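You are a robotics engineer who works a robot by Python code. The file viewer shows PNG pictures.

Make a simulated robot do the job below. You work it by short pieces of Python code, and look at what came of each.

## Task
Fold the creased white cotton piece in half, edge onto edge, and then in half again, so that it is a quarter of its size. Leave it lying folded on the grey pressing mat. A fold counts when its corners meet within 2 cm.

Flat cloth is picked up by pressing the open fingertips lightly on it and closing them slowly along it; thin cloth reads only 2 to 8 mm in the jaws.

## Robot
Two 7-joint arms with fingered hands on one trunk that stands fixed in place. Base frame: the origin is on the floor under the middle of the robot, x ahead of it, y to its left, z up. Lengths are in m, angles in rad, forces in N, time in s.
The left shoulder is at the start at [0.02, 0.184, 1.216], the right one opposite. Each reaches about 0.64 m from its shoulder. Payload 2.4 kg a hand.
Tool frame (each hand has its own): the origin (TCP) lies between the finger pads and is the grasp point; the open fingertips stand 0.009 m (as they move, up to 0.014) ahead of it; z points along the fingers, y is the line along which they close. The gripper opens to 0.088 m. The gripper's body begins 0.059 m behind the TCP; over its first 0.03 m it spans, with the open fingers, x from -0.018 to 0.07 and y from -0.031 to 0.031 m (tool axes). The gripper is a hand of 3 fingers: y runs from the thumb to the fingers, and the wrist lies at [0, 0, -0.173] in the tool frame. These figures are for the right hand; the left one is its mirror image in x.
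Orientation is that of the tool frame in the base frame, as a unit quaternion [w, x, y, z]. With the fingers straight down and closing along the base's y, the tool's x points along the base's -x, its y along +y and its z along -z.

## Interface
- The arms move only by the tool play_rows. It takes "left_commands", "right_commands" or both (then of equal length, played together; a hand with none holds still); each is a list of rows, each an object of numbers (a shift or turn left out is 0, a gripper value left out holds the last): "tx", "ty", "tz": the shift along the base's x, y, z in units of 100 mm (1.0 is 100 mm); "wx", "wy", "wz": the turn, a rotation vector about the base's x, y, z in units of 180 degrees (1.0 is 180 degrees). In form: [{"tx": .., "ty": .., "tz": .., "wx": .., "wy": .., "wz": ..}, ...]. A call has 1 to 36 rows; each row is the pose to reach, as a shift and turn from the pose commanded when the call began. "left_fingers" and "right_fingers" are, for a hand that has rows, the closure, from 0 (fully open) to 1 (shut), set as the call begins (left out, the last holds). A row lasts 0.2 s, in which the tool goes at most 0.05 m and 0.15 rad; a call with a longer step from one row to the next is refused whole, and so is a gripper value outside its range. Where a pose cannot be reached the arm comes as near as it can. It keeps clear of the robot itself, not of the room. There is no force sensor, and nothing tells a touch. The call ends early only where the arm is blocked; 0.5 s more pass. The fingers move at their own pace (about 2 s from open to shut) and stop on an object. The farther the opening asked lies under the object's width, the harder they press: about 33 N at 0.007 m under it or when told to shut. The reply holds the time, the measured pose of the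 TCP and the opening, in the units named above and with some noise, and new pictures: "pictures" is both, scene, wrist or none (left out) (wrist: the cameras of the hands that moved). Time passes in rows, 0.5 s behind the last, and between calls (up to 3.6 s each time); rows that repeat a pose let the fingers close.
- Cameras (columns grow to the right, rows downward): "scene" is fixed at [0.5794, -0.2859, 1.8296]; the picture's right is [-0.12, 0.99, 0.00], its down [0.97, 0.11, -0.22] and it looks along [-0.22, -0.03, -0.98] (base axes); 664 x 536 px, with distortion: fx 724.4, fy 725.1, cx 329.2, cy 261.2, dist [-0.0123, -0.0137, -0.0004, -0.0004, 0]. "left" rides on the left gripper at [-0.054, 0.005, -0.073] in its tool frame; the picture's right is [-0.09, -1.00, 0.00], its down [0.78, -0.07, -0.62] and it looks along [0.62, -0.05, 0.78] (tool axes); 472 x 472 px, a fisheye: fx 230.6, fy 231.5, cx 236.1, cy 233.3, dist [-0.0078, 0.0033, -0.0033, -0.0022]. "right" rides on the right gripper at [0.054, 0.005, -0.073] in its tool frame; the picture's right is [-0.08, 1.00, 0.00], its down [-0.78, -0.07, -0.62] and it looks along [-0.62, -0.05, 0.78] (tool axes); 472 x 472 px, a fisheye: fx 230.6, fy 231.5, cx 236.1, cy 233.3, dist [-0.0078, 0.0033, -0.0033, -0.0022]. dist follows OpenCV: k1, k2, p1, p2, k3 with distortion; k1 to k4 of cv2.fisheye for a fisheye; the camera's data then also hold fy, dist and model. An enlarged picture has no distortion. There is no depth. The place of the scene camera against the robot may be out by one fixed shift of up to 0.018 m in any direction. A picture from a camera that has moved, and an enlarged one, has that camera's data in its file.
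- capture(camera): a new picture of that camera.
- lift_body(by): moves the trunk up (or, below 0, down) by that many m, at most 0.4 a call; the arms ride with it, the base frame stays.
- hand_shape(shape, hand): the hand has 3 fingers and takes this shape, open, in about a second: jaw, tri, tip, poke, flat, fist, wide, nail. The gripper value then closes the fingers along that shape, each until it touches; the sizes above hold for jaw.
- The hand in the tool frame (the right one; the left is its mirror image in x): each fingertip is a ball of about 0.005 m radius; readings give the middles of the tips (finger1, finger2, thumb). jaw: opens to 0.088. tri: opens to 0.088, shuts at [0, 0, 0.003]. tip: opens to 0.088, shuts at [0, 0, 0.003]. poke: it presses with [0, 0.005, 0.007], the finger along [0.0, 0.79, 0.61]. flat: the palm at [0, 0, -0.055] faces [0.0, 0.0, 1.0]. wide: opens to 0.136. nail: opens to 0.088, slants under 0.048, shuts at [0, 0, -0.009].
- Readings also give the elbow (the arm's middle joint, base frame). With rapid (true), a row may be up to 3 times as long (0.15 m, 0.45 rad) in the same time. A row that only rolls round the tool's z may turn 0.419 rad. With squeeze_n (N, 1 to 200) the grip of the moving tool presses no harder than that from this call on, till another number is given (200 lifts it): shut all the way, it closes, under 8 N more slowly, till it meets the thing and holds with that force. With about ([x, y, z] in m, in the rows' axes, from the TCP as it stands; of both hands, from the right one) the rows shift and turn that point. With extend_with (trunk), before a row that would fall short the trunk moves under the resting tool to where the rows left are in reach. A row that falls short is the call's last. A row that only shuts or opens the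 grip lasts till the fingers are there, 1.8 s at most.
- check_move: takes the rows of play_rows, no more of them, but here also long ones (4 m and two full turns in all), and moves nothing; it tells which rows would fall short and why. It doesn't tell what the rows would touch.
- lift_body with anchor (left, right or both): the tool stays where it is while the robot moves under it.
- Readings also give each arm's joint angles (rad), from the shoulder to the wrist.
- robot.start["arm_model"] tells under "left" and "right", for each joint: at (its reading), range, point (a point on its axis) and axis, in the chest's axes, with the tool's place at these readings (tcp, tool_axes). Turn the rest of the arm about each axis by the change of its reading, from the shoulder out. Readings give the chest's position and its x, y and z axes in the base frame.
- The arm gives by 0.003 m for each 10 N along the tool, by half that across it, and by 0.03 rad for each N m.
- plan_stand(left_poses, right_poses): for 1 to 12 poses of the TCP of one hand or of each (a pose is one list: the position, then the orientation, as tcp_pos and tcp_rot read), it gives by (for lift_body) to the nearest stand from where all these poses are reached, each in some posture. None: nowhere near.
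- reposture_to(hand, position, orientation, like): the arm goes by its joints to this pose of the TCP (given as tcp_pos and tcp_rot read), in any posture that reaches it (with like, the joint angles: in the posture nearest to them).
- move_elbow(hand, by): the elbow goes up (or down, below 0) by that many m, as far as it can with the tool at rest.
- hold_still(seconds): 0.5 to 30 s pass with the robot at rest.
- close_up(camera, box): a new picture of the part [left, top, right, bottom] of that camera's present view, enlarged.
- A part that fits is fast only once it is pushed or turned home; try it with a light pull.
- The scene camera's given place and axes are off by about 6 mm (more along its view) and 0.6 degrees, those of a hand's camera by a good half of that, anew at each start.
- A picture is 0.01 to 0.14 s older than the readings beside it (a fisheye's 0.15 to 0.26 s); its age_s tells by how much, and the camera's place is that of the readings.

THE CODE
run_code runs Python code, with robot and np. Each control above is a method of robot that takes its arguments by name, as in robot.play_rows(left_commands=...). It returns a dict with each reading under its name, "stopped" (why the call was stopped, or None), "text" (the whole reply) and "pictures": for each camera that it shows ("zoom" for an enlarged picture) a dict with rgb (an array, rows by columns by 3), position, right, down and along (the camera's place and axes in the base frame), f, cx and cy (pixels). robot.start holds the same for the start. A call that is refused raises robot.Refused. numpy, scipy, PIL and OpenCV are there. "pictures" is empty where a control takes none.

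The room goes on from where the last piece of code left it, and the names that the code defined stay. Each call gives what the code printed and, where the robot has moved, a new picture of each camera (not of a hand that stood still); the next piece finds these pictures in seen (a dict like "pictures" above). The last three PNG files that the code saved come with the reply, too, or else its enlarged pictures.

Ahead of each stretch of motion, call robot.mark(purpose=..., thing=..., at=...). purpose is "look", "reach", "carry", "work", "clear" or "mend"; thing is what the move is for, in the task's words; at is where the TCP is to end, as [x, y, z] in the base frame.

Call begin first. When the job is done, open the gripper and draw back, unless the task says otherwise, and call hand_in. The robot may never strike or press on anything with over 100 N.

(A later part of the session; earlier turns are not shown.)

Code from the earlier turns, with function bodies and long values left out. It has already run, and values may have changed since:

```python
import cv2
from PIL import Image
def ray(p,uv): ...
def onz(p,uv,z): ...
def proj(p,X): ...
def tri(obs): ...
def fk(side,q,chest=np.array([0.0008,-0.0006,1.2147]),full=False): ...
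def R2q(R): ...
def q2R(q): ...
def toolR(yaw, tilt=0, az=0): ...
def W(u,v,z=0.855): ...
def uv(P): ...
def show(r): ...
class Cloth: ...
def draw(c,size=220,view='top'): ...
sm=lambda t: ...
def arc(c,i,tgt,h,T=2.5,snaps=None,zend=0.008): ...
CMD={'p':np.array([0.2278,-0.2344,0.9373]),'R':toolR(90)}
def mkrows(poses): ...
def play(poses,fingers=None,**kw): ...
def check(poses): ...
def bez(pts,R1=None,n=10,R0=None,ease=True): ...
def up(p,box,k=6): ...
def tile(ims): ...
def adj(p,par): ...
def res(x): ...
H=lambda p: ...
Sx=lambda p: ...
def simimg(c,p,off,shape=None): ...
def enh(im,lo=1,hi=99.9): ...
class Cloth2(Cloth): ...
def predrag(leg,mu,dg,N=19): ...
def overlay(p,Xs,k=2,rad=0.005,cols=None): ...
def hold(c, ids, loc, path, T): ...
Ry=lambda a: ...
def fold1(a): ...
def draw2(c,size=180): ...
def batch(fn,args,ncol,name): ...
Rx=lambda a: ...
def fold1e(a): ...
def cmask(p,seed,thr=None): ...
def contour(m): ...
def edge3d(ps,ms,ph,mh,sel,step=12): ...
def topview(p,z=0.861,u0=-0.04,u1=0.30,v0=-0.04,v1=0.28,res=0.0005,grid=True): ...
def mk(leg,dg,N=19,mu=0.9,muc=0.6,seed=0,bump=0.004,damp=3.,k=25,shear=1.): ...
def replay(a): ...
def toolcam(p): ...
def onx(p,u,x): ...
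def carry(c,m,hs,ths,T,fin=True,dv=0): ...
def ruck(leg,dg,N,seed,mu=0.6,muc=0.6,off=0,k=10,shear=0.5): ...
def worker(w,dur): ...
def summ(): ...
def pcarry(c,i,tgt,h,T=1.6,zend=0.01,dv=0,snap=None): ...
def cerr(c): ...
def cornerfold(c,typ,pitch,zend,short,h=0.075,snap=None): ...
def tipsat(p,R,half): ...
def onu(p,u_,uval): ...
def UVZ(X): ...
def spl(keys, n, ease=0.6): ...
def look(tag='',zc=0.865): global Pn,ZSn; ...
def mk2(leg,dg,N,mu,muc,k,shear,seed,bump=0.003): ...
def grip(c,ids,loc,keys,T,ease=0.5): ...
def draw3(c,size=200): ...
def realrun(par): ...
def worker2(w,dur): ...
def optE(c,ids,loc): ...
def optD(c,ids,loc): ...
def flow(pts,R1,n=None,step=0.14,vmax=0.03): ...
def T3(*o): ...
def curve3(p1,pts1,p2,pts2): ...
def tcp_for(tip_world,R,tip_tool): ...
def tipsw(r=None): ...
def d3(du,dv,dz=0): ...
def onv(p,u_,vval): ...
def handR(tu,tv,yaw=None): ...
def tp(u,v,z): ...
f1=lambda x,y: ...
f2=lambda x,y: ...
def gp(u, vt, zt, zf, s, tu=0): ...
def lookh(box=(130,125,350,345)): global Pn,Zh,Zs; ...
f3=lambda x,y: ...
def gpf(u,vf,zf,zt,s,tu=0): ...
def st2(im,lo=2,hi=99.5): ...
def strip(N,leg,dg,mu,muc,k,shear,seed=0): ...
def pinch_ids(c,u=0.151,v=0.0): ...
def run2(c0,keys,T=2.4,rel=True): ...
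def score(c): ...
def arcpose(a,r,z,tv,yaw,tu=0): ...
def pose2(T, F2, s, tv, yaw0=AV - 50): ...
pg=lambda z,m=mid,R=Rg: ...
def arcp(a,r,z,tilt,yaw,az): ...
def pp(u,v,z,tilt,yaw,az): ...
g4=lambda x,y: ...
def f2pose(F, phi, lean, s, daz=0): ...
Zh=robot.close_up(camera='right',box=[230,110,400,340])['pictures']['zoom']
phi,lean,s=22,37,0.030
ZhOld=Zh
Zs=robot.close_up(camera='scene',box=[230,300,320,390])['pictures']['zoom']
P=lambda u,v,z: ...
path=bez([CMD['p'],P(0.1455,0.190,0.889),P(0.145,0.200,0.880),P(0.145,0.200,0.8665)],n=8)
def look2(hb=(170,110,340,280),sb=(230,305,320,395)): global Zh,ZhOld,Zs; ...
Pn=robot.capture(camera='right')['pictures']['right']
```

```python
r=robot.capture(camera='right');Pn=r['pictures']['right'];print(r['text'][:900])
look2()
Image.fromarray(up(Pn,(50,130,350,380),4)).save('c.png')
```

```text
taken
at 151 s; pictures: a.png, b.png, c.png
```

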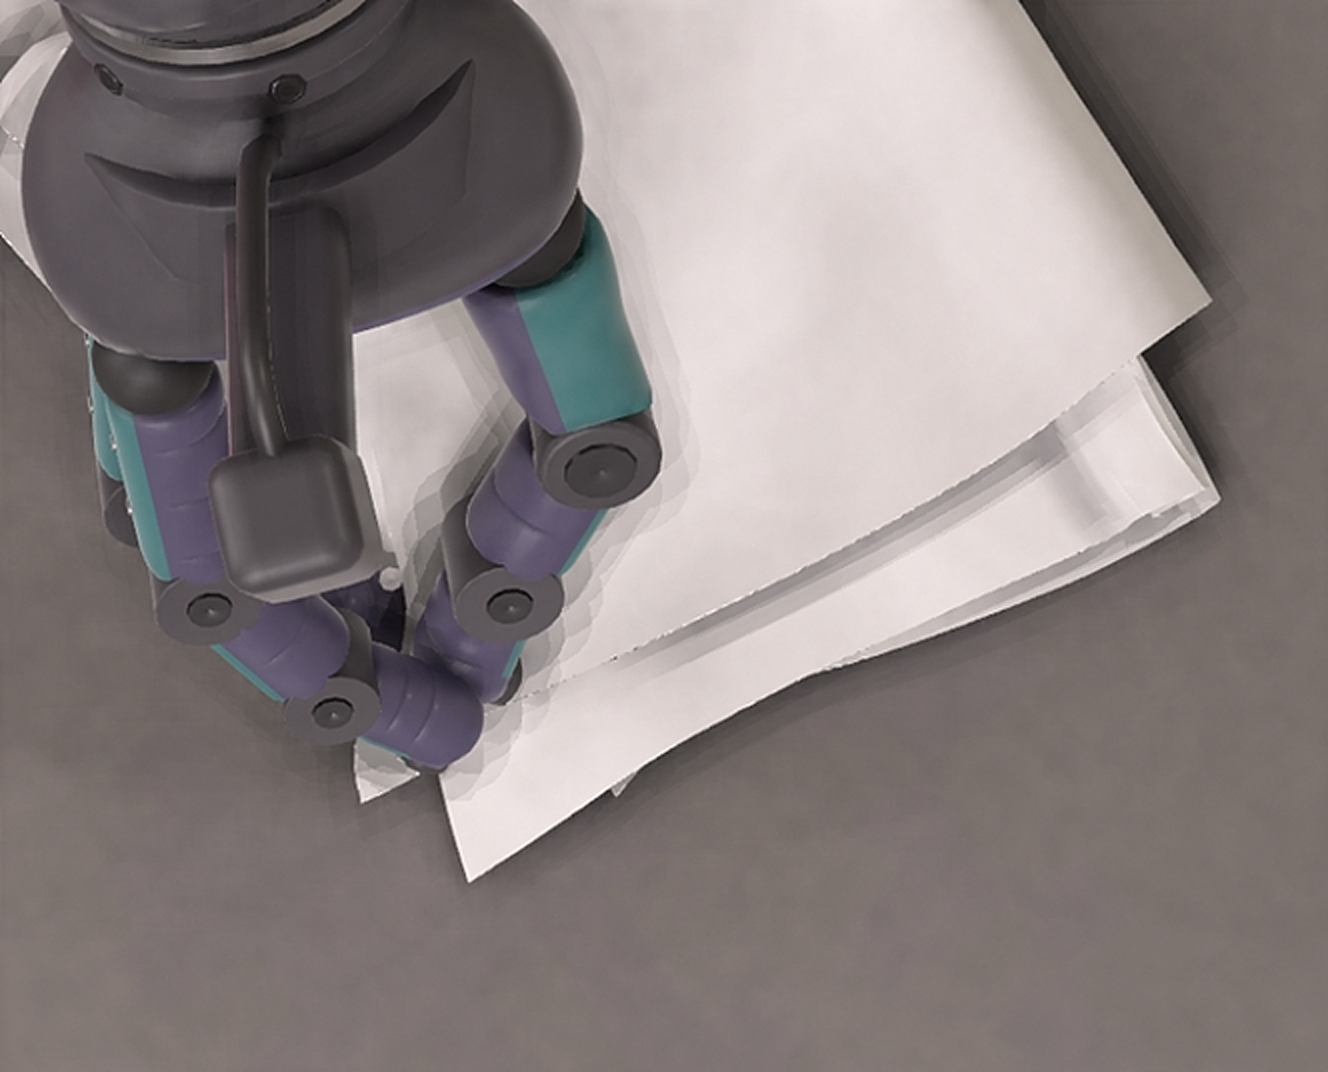

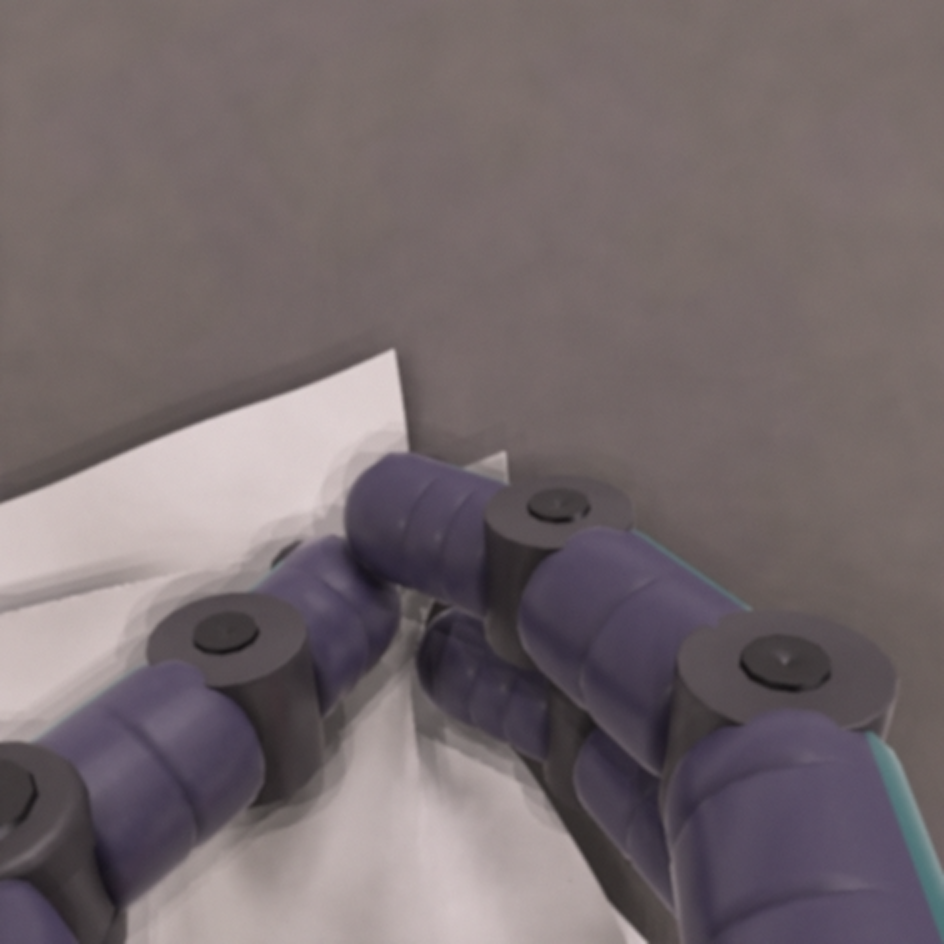

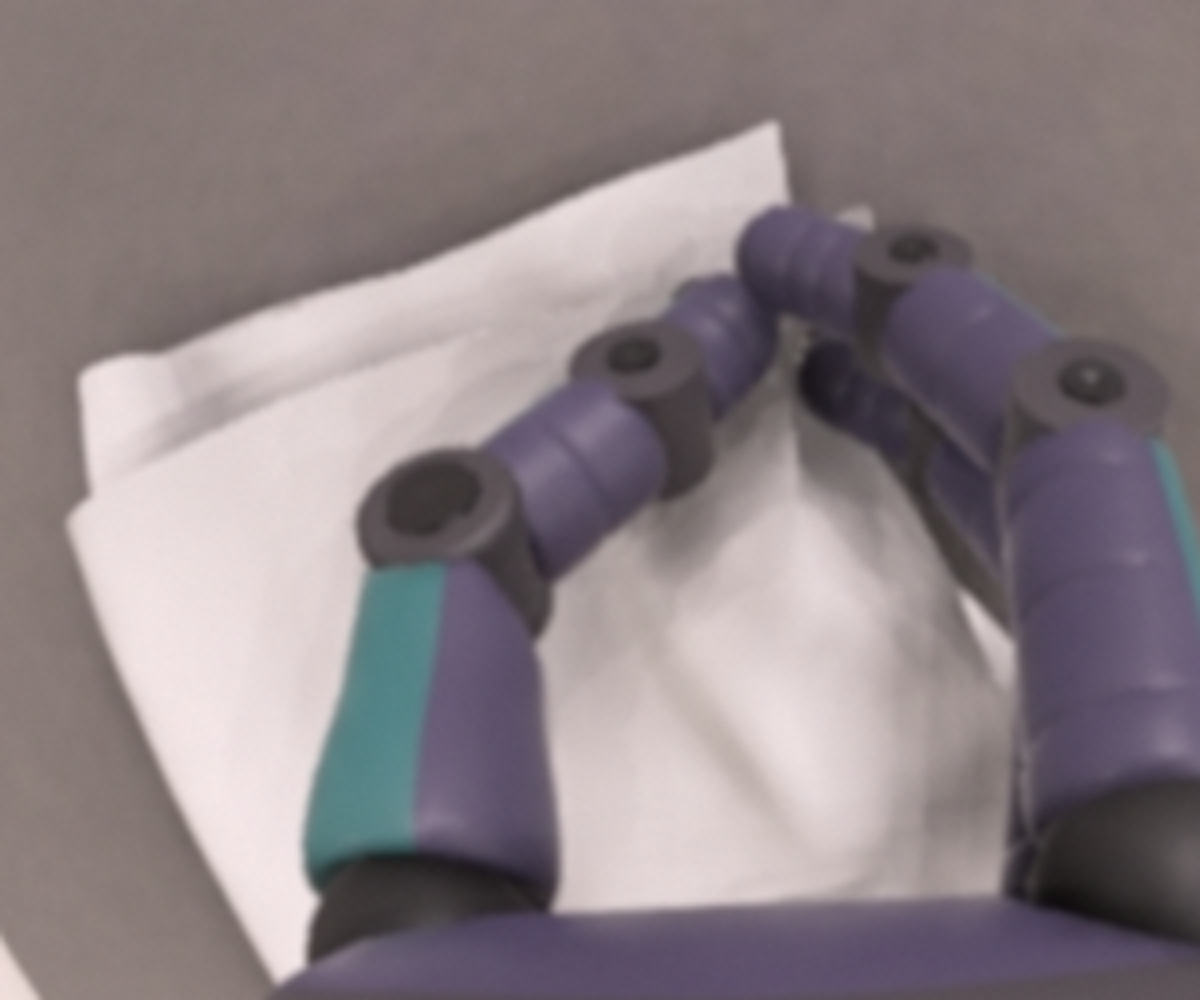

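```python
print('B',T3((Sx(Zs),f2(362,802)),(H(Zh),f2(505,451))), UVZ(onz(Sx(Zs),f2(362,802),0.867)).round(4),UVZ(onz(H(Zh),f2(505,451),0.867)).round(4))
print('A',T3((Sx(Zs),f2(468,882)),(H(Zh),f2(394,349))),UVZ(onz(Sx(Zs),f2(468,882),0.863)).round(4))
print('C',UVZ(onz(Sx(Zs),f2(617,797),0.861)).round(4))
Z2=robot.close_up(camera='scene',box=[255,355,295,385])['pictures']['zoom']
Image.fromarray(Z2['rgb']).save('a.png')
look()
```

```text
B ([0.1646, 0.2086, 0.8589], [1.3, 1.3]) [[0.165  0.2094 0.867 ]] [[0.164  0.2062 0.867 ]]
A ([0.1786, 0.2036, 0.8593], [1.5, 1.5]) [[0.1787 0.2049 0.863 ]]
C [[0.1804 0.1861 0.861 ]]
at 151 s; pictures: a.png, b.png
```

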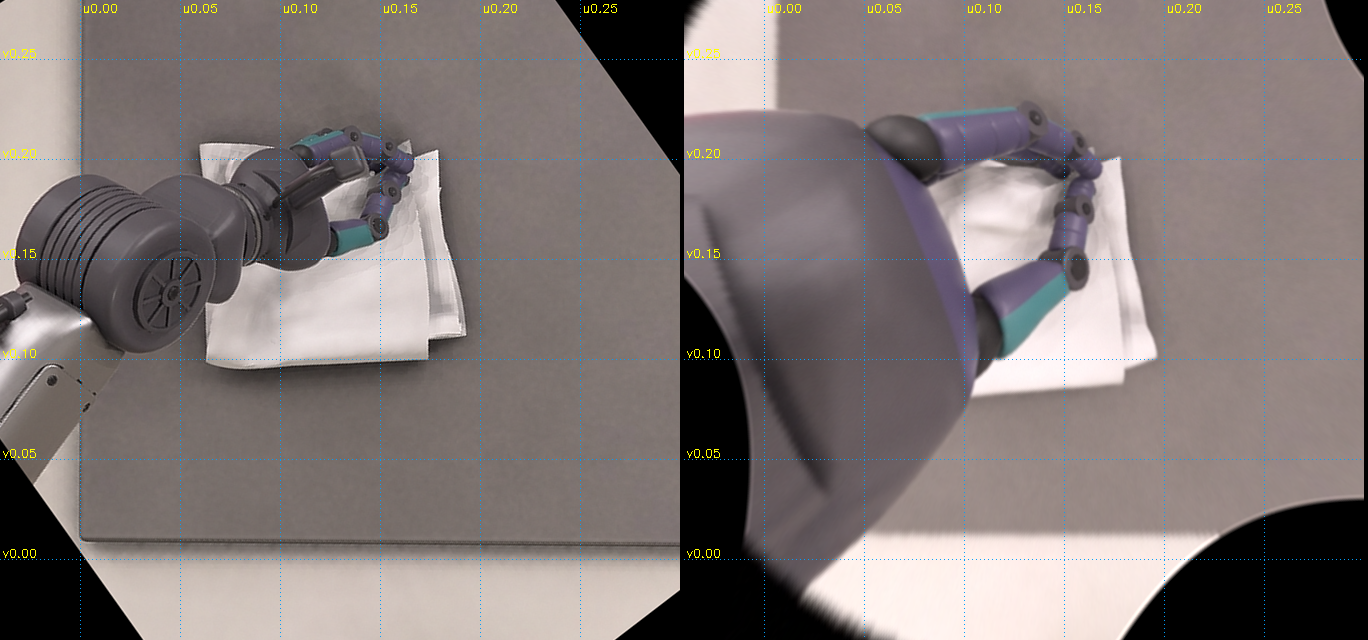

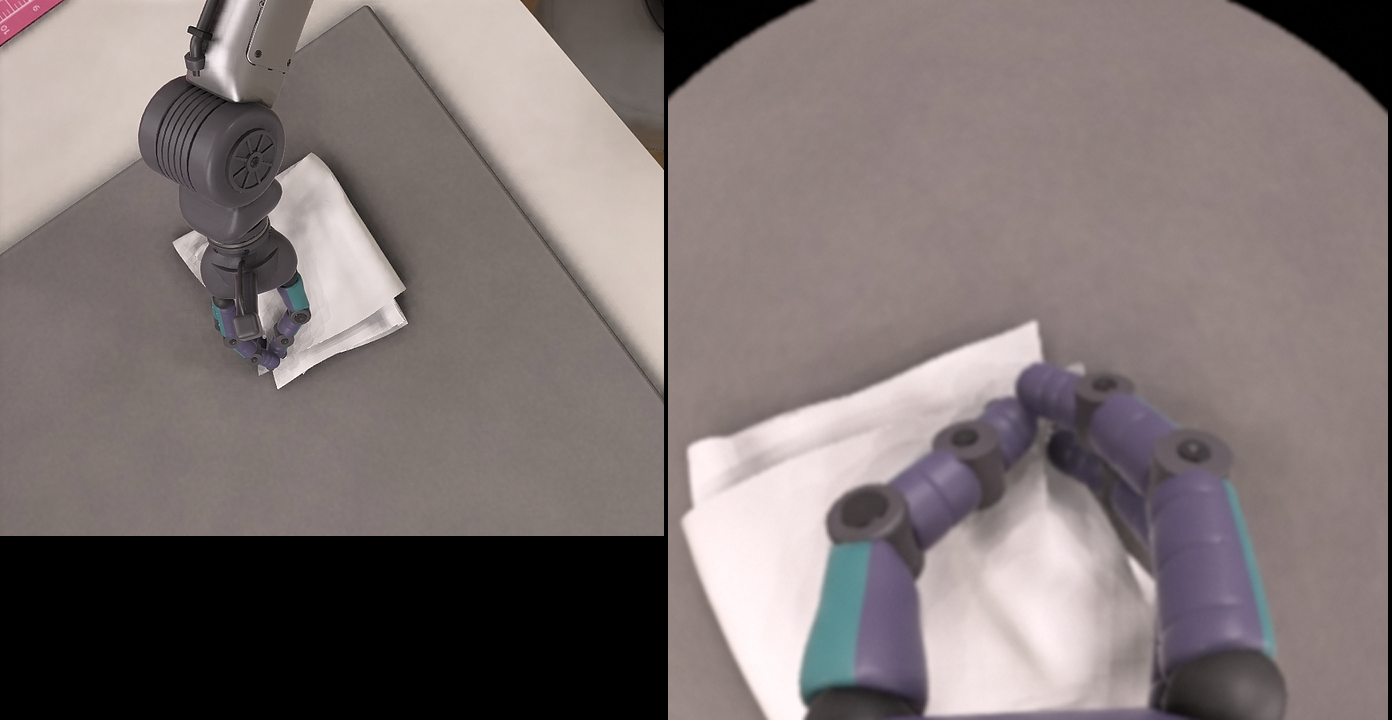

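```python
pG=CMD['p'].copy()
path=bez([pG,pG+d3(0,-0.001,0.009),pG+d3(0.002,-0.012,0.009)],n=5)
robot.mark(purpose='work',thing='corner of the white cotton piece',at=[float(x) for x in pG+d3(0.003,-0.02,0.004)])
r=play(path)
print(UVZ(tipsw()).round(4))
look2()
Pn=robot.capture(camera='right')['pictures']['right']
Image.fromarray(up(Pn,(50,130,350,380),4)).save('c.png')
```

```text
t 152.0 stop None pos [0.497, -0.371, 0.8825] rot [-0.056, 0.934, 0.165, 0.313] open 0.0
 tips [[0.0083, -0.0053, 0.0019], [-0.0076, 0.0034, 0.0043], [-0.0001, 0.0009, 0.0034]] q [1.833, 0.836, 0.723, 0.855, -0.508, -0.703, 0.773] elbow [0.192, -0.3493, 1.0818] chest [0.0002, 0.0003, 1.0564]
 err mm [-2.2 -0.6 -0.6] deg [ 0.09 -0.04 -0.14]
[[0.1637 0.1727 0.886 ]
 [0.15   0.1765 0.8745]
 [0.156  0.1763 0.8797]]
at 152 s; pictures: scene, right, a.png, b.png, c.png
```

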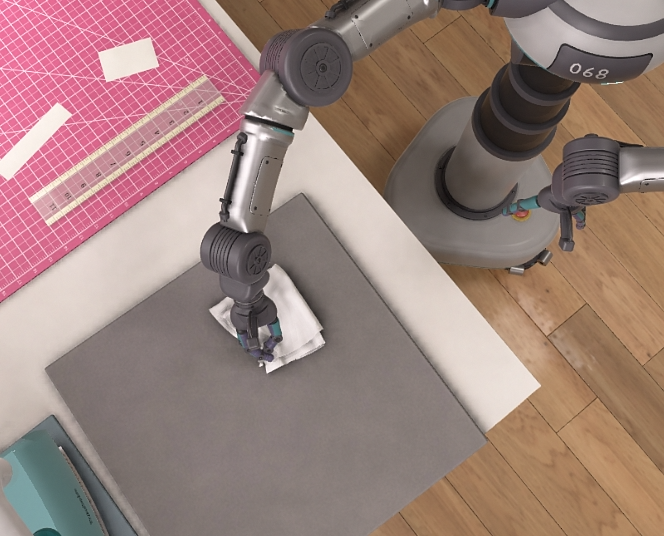

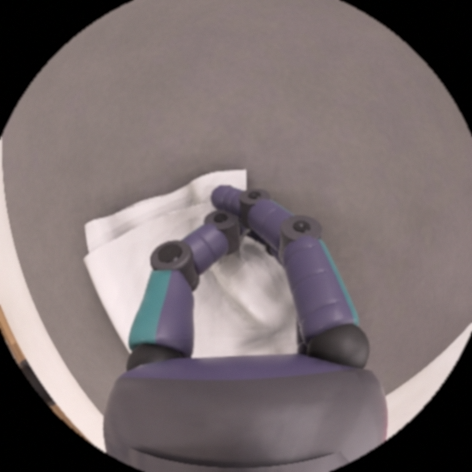

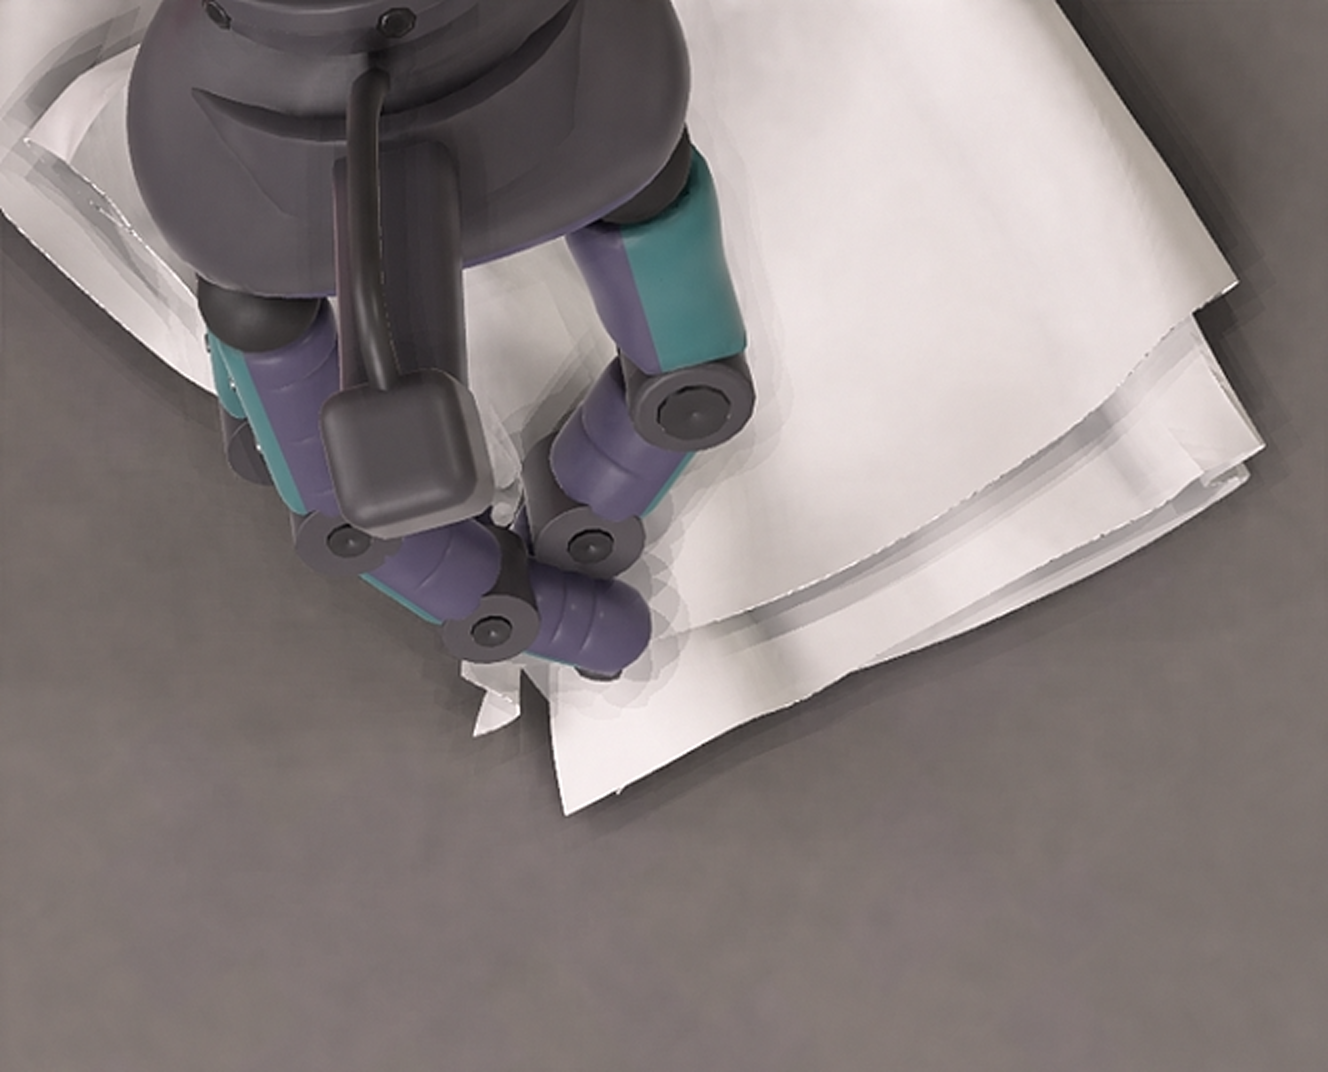

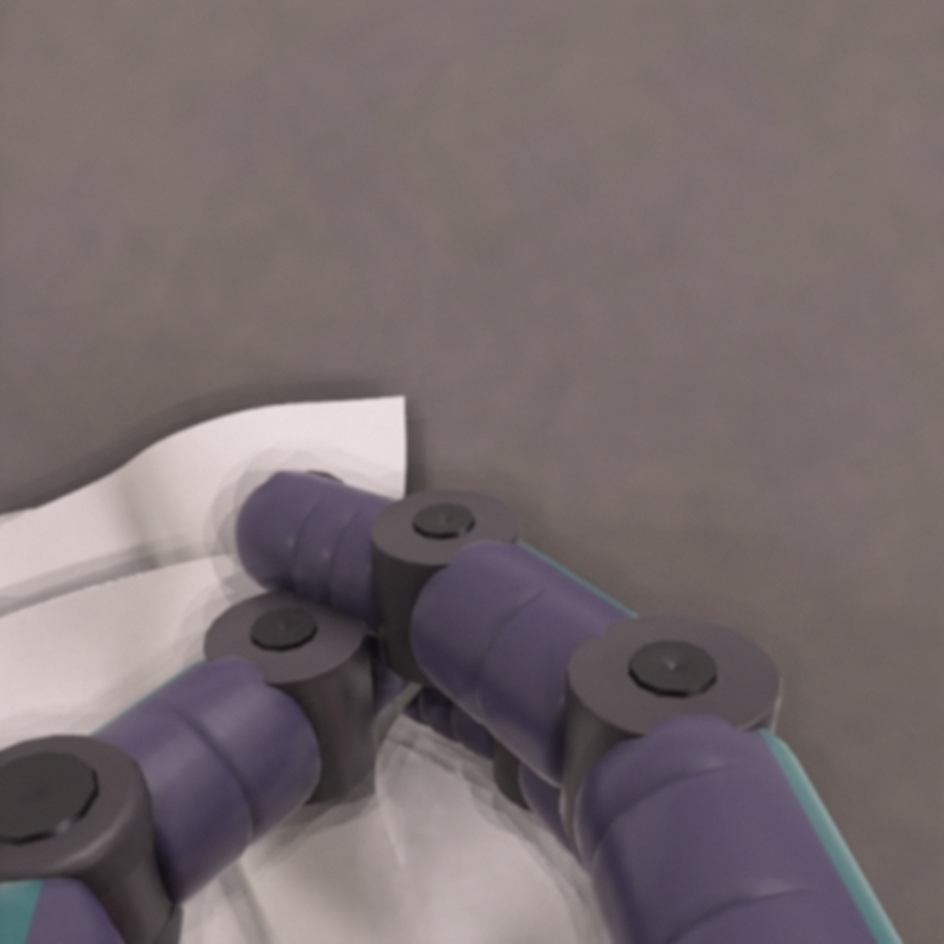

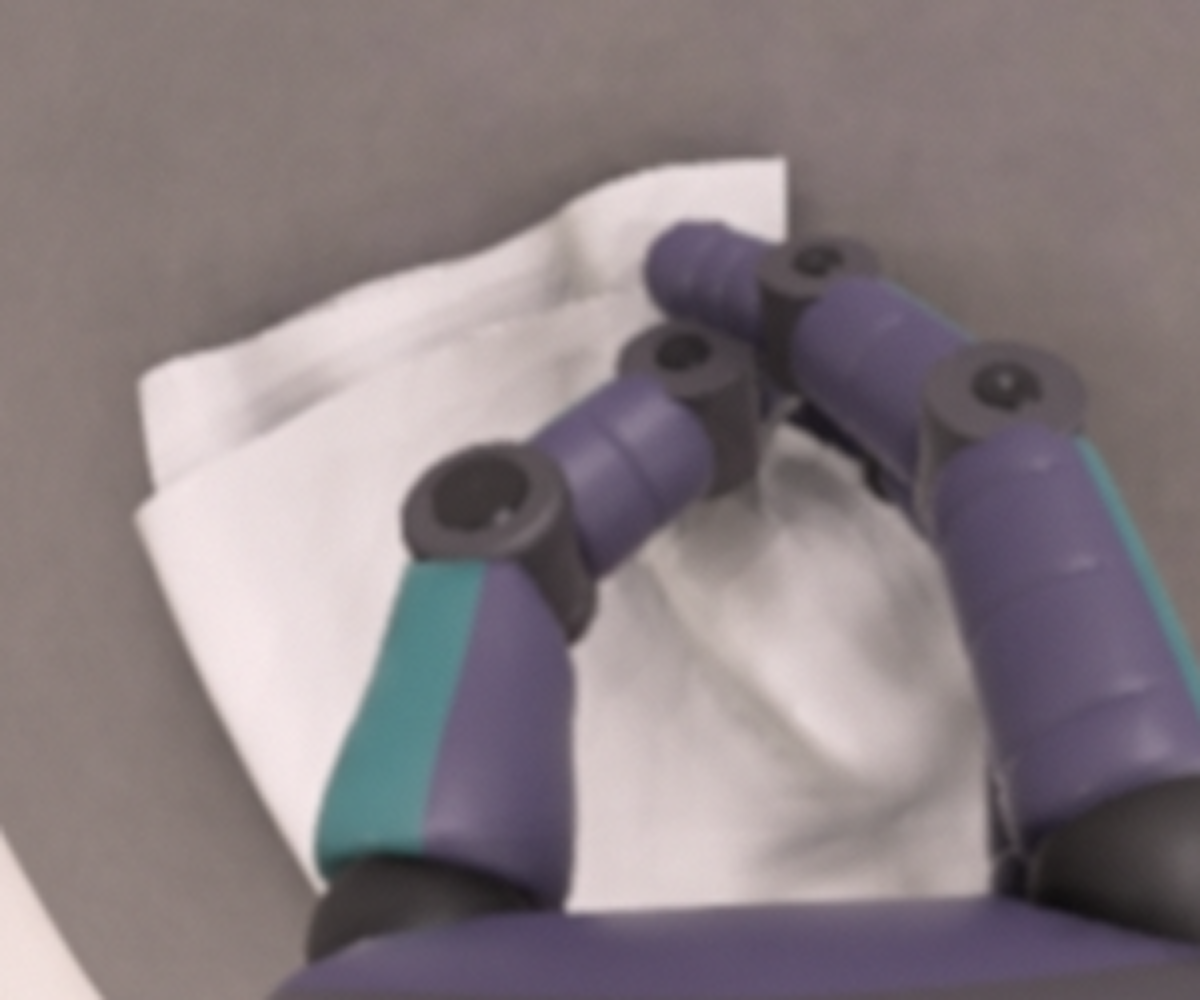

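```python
Z2=robot.close_up(camera='scene',box=[240,345,295,385])['pictures']['zoom']
Image.fromarray(cv2.resize(Z2['rgb'],None,fx=2,fy=2,interpolation=cv2.INTER_CUBIC)).save('a.png')
print('A',T3((Sx(Zs),f2(566,815)),(H(Zh),f2(404,396))),UVZ(onz(Sx(Zs),f2(566,815),0.863)).round(4))
print('B',UVZ(onz(Sx(Zs),f2(474,736),0.867)).round(4),UVZ(onz(Sx(Zs),f2(474,736),0.88)).round(4))
print('C',UVZ(onz(Sx(Zs),f2(618,795),0.861)).round(4))
print('N',UVZ(onz(Sx(Zs),f2(22,140),0.875)).round(4))
ZSn=robot.close_up(camera='scene',box=[190,240,350,400])['pictures']['zoom']
Image.fromarray(cv2.resize(ZSn['rgb'],None,fx=2,fy=2,interpolation=cv2.INTER_CUBIC)).save('b.png')
```

```text
A ([0.1789, 0.191, 0.8603], [1.0, 1.0]) [[0.179  0.1919 0.863 ]]
B [[0.1662 0.1952 0.867 ]] [[0.1677 0.1947 0.88  ]]
C [[0.1803 0.1859 0.861 ]]
N [[0.0829 0.1988 0.875 ]]
at 152 s; pictures: a.png, b.png
```

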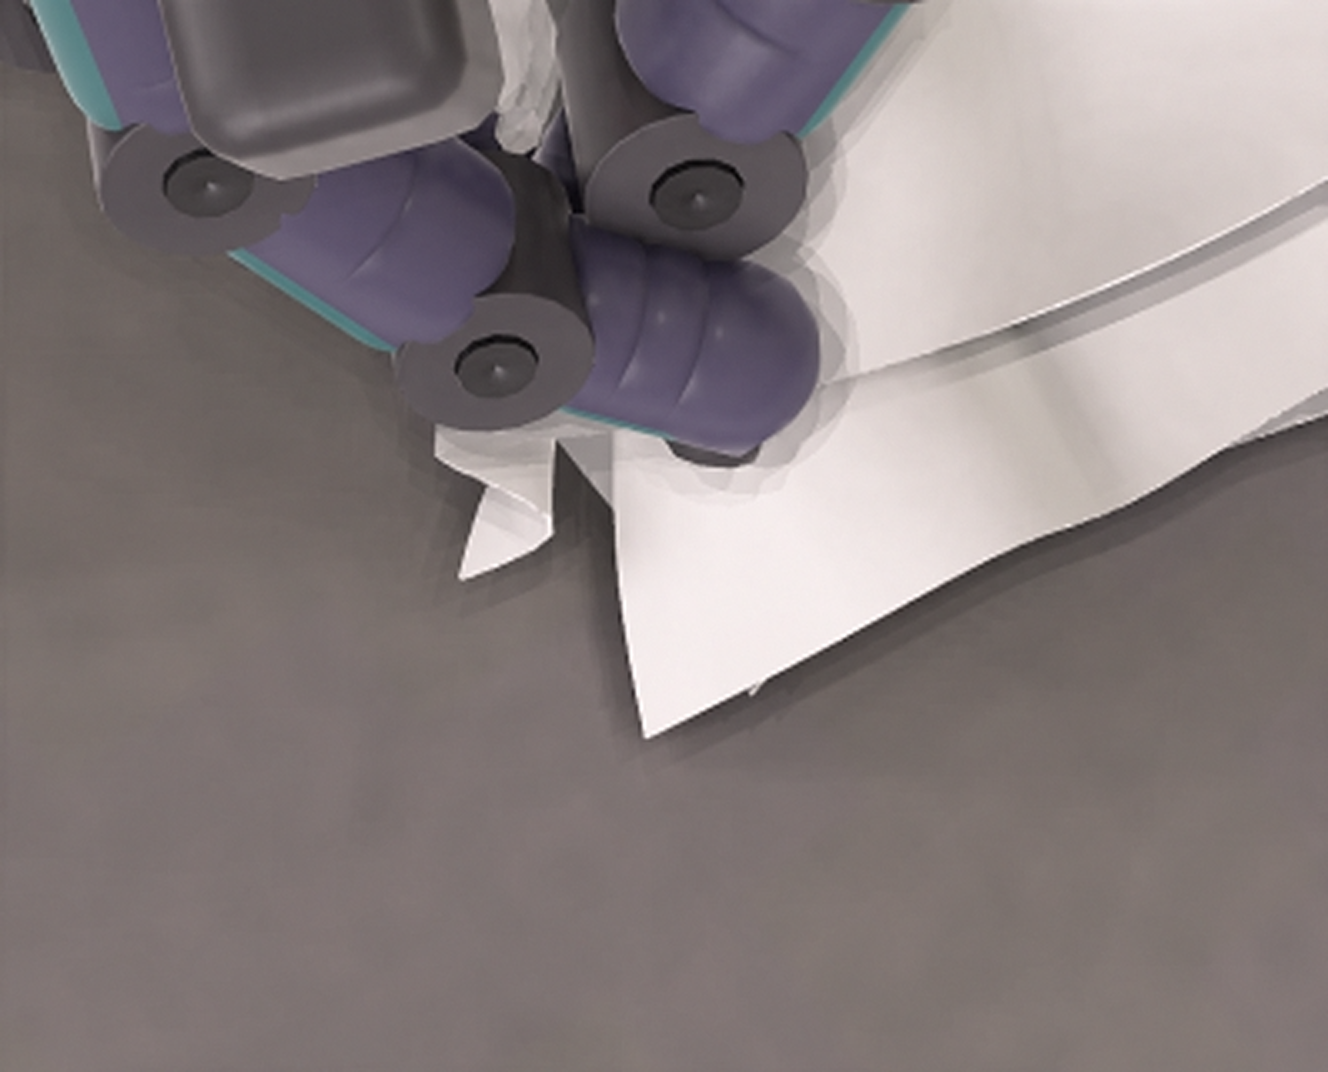

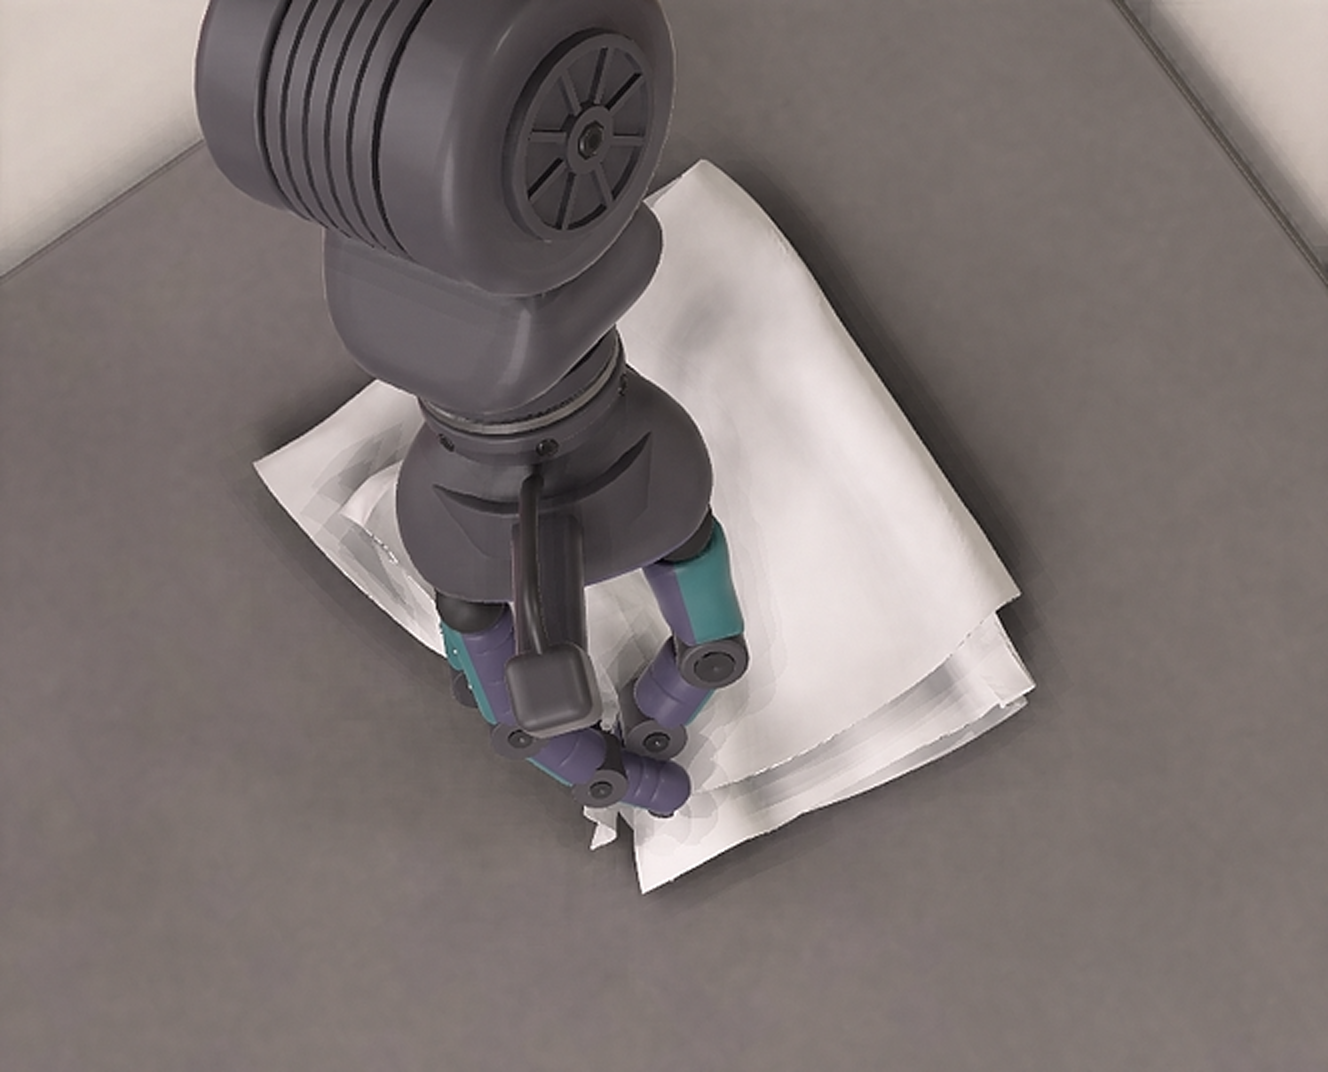

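```python
pE=pG+d3(0.005,-0.022,0.008)
robot.mark(purpose='work',thing='corner of the white cotton piece',at=[float(x) for x in pE])
r=play(bez([CMD['p'],pE],n=4))
look2()
print('tips',UVZ(tipsw()).round(4))
Z2=robot.close_up(camera='scene',box=[245,340,300,380])['pictures']['zoom']
Image.fromarray(cv2.resize(Z2['rgb'],None,fx=2,fy=2,interpolation=cv2.INTER_CUBIC)).save('c.png')
```

```text
t 153.4 stop None pos [0.4915, -0.3611, 0.8823] rot [-0.055, 0.934, 0.165, 0.311] open 0.0
 tips [[0.0083, -0.0053, 0.0019], [-0.0076, 0.0034, 0.0043], [-0.0001, 0.0009, 0.0034]] q [1.888, 0.853, 0.674, 0.967, -0.541, -0.641, 0.833] elbow [0.1863, -0.3524, 1.0919] chest [0.0002, 0.0004, 1.0564]
 err mm [-3.2 -0.2  0.2] deg [-0.05  0.16 -0.17]
tips [[0.1663 0.1617 0.8858]
 [0.1526 0.1655 0.8743]
 [0.1586 0.1652 0.8795]]
at 153 s; pictures: scene, right, a.png, b.png, c.png
```

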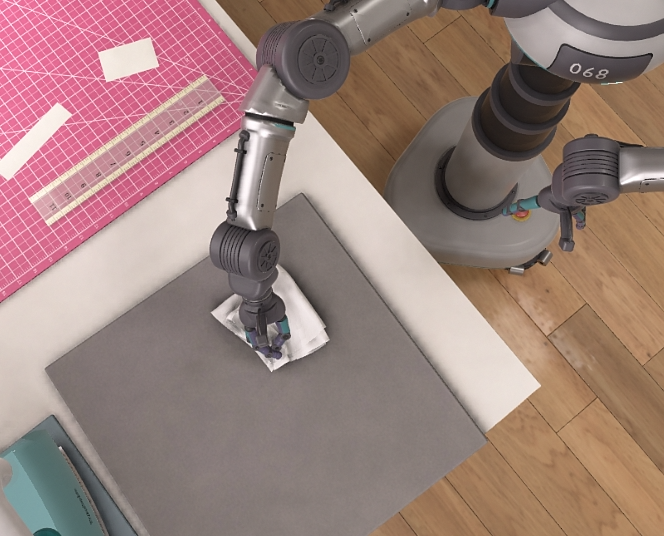

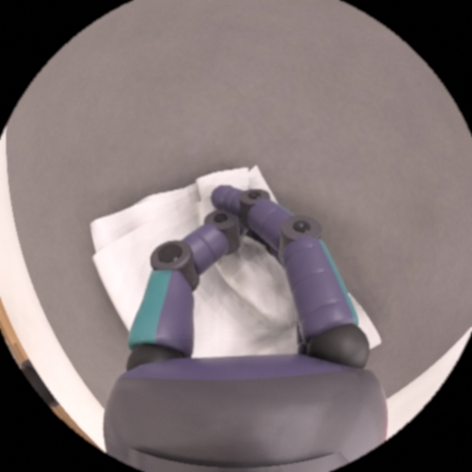

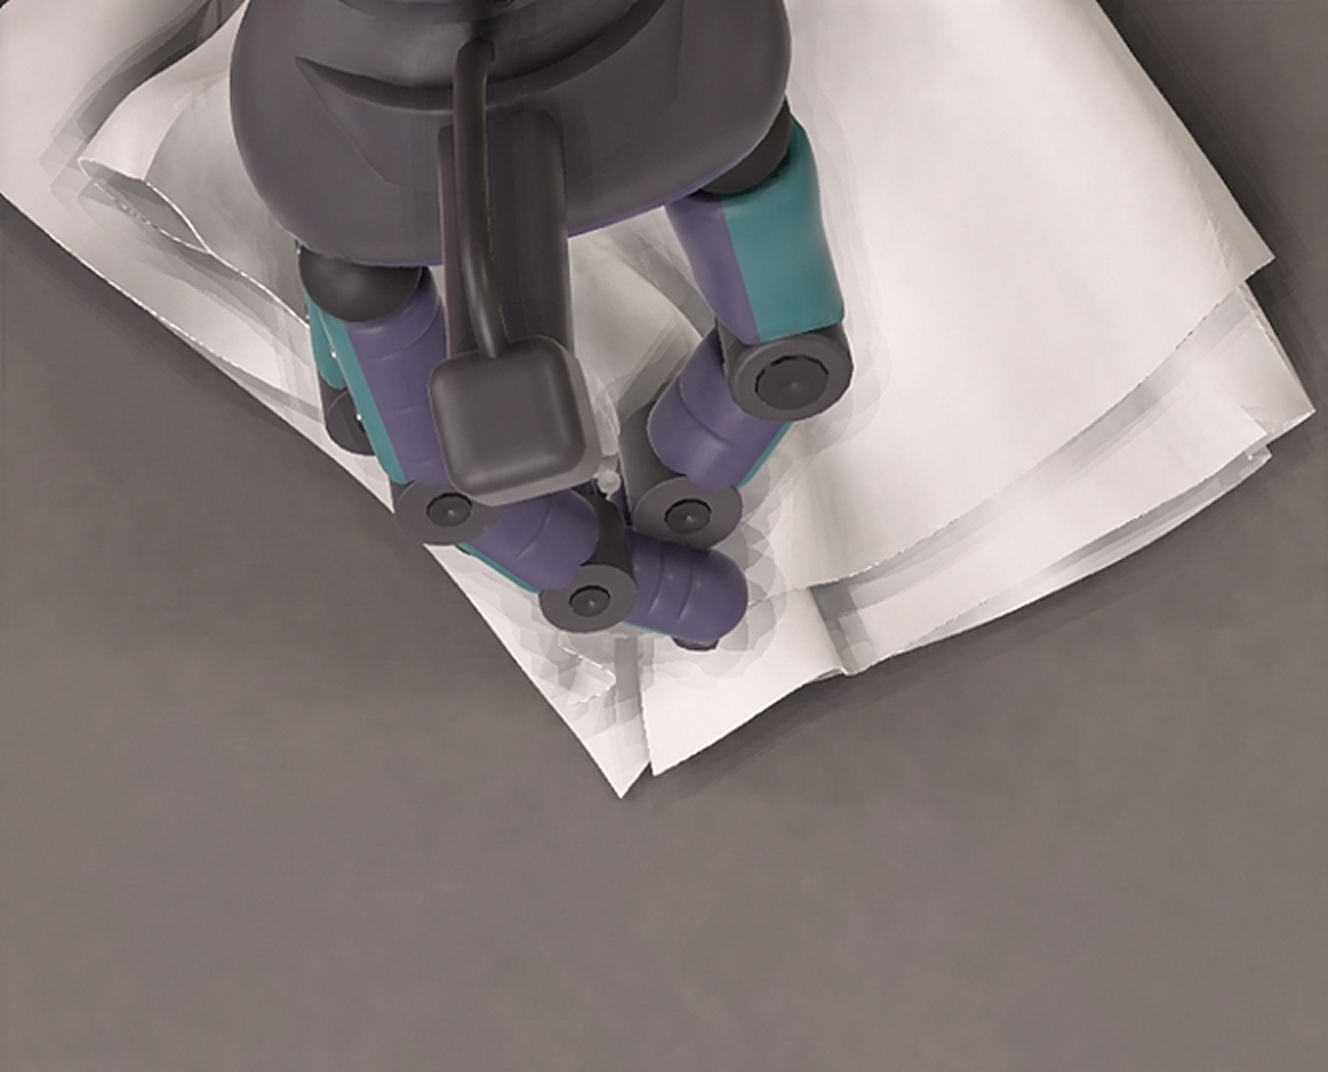

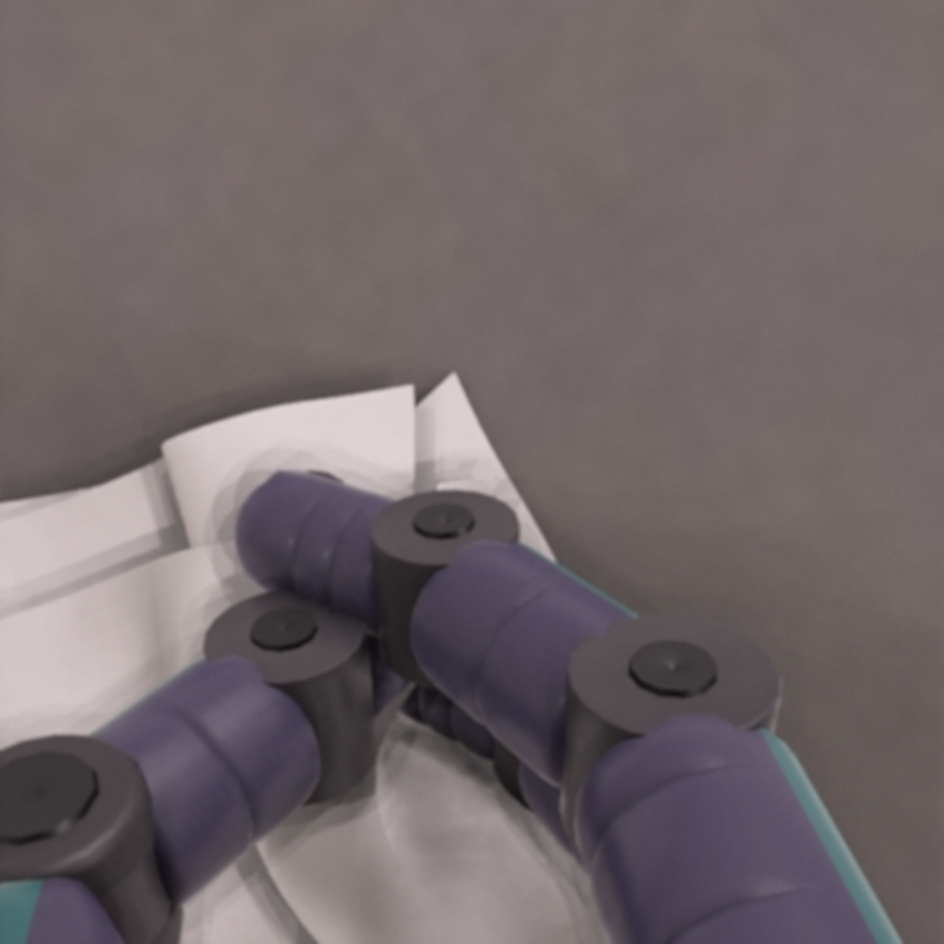

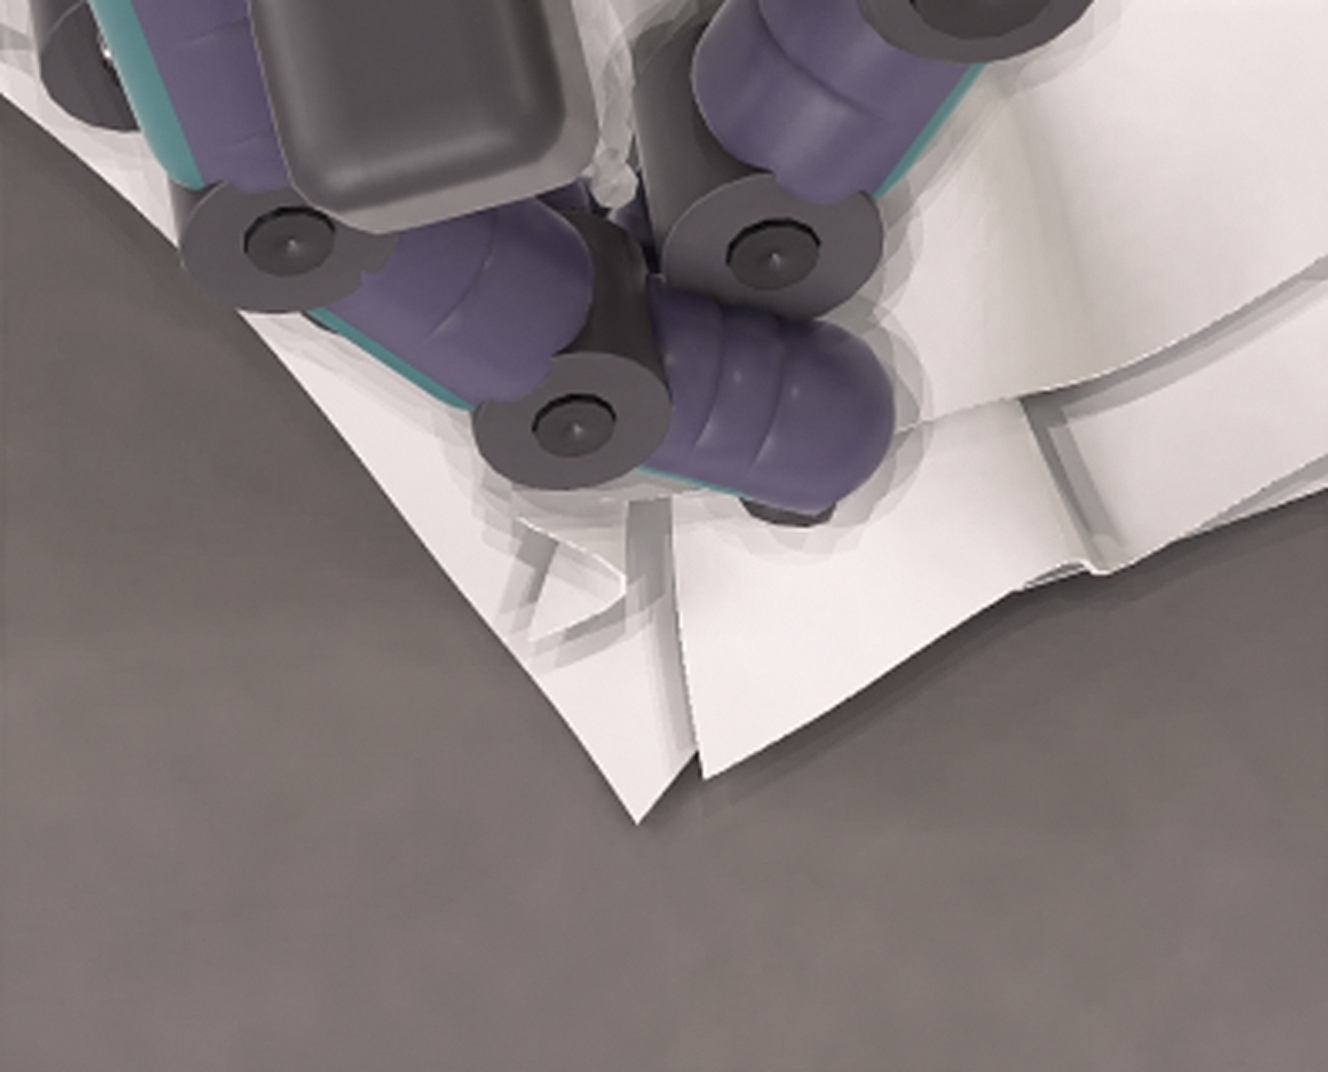

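```python
print('A',UVZ(onz(Sx(Z2),f2(704,778),0.865)).round(4),'C',UVZ(onz(Sx(Z2),f2(637,824),0.861)).round(4),'B',UVZ(onz(Sx(Z2),f2(530,642),0.868)).round(4))
print('A hem',UVZ(onz(Sx(Z2),f2(672,505),0.868)).round(4))
print('D hem',UVZ(onz(Sx(Zs),np.array([f2(*p) for p in [(40,225),(130,305),(200,350),(260,385),(320,412)]]),0.865)).round(4))
def grid(p,k=2,z=0.865,us=np.arange(0.05,0.2,0.01),vs=np.arange(0.09,0.22,0.01)):
    im=cv2.resize(p['rgb'],None,fx=k,fy=k,interpolation=cv2.INTER_CUBIC)
    for u_ in us:
        for v_ in vs:
            q=proj(p,W(u_,v_,z))[0];c=tuple(int(round((x+.5)*k)) for x in q)
            cv2.circle(im,c,2,(0,160,255),-1)
    return im
Z3=robot.close_up(camera='scene',box=[205,295,290,380])['pictures']['zoom']
im=overlay(Sx(Z3),[W(0.174,0.177,0.864)],rad=0.001)
def enh(im,lo=120,hi=250):
    return np.clip((im.astype(float)-lo)/(hi-lo)*255,0,255).astype(np.uint8)
Image.fromarray(enh(im)).save('a.png')
Z4=robot.close_up(camera='scene',box=[265,320,340,380])['pictures']['zoom']
Image.fromarray(enh(cv2.resize(Z4['rgb'],None,fx=2,fy=2,interpolation=cv2.INTER_CUBIC))).save('b.png')
Z5=robot.close_up(camera='right',box=[240,200,400,380])['pictures']['zoom']
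Image.fromarray(cv2.resize(Z5['rgb'],None,fx=2,fy=2,interpolation=cv2.INTER_CUBIC)).save('c.png')
```

```text
A [[0.1812 0.1813 0.865 ]] C [[0.1808 0.1858 0.861 ]] B [[0.1699 0.1848 0.868 ]]
A hem [[0.1682 0.1742 0.868 ]]
D hem [[0.0901 0.2029 0.865 ]
 [0.1036 0.1996 0.865 ]
 [0.1124 0.196  0.865 ]
 [0.1196 0.1927 0.865 ]
 [0.126  0.1889 0.865 ]]
at 153 s; pictures: a.png, b.png, c.png
```

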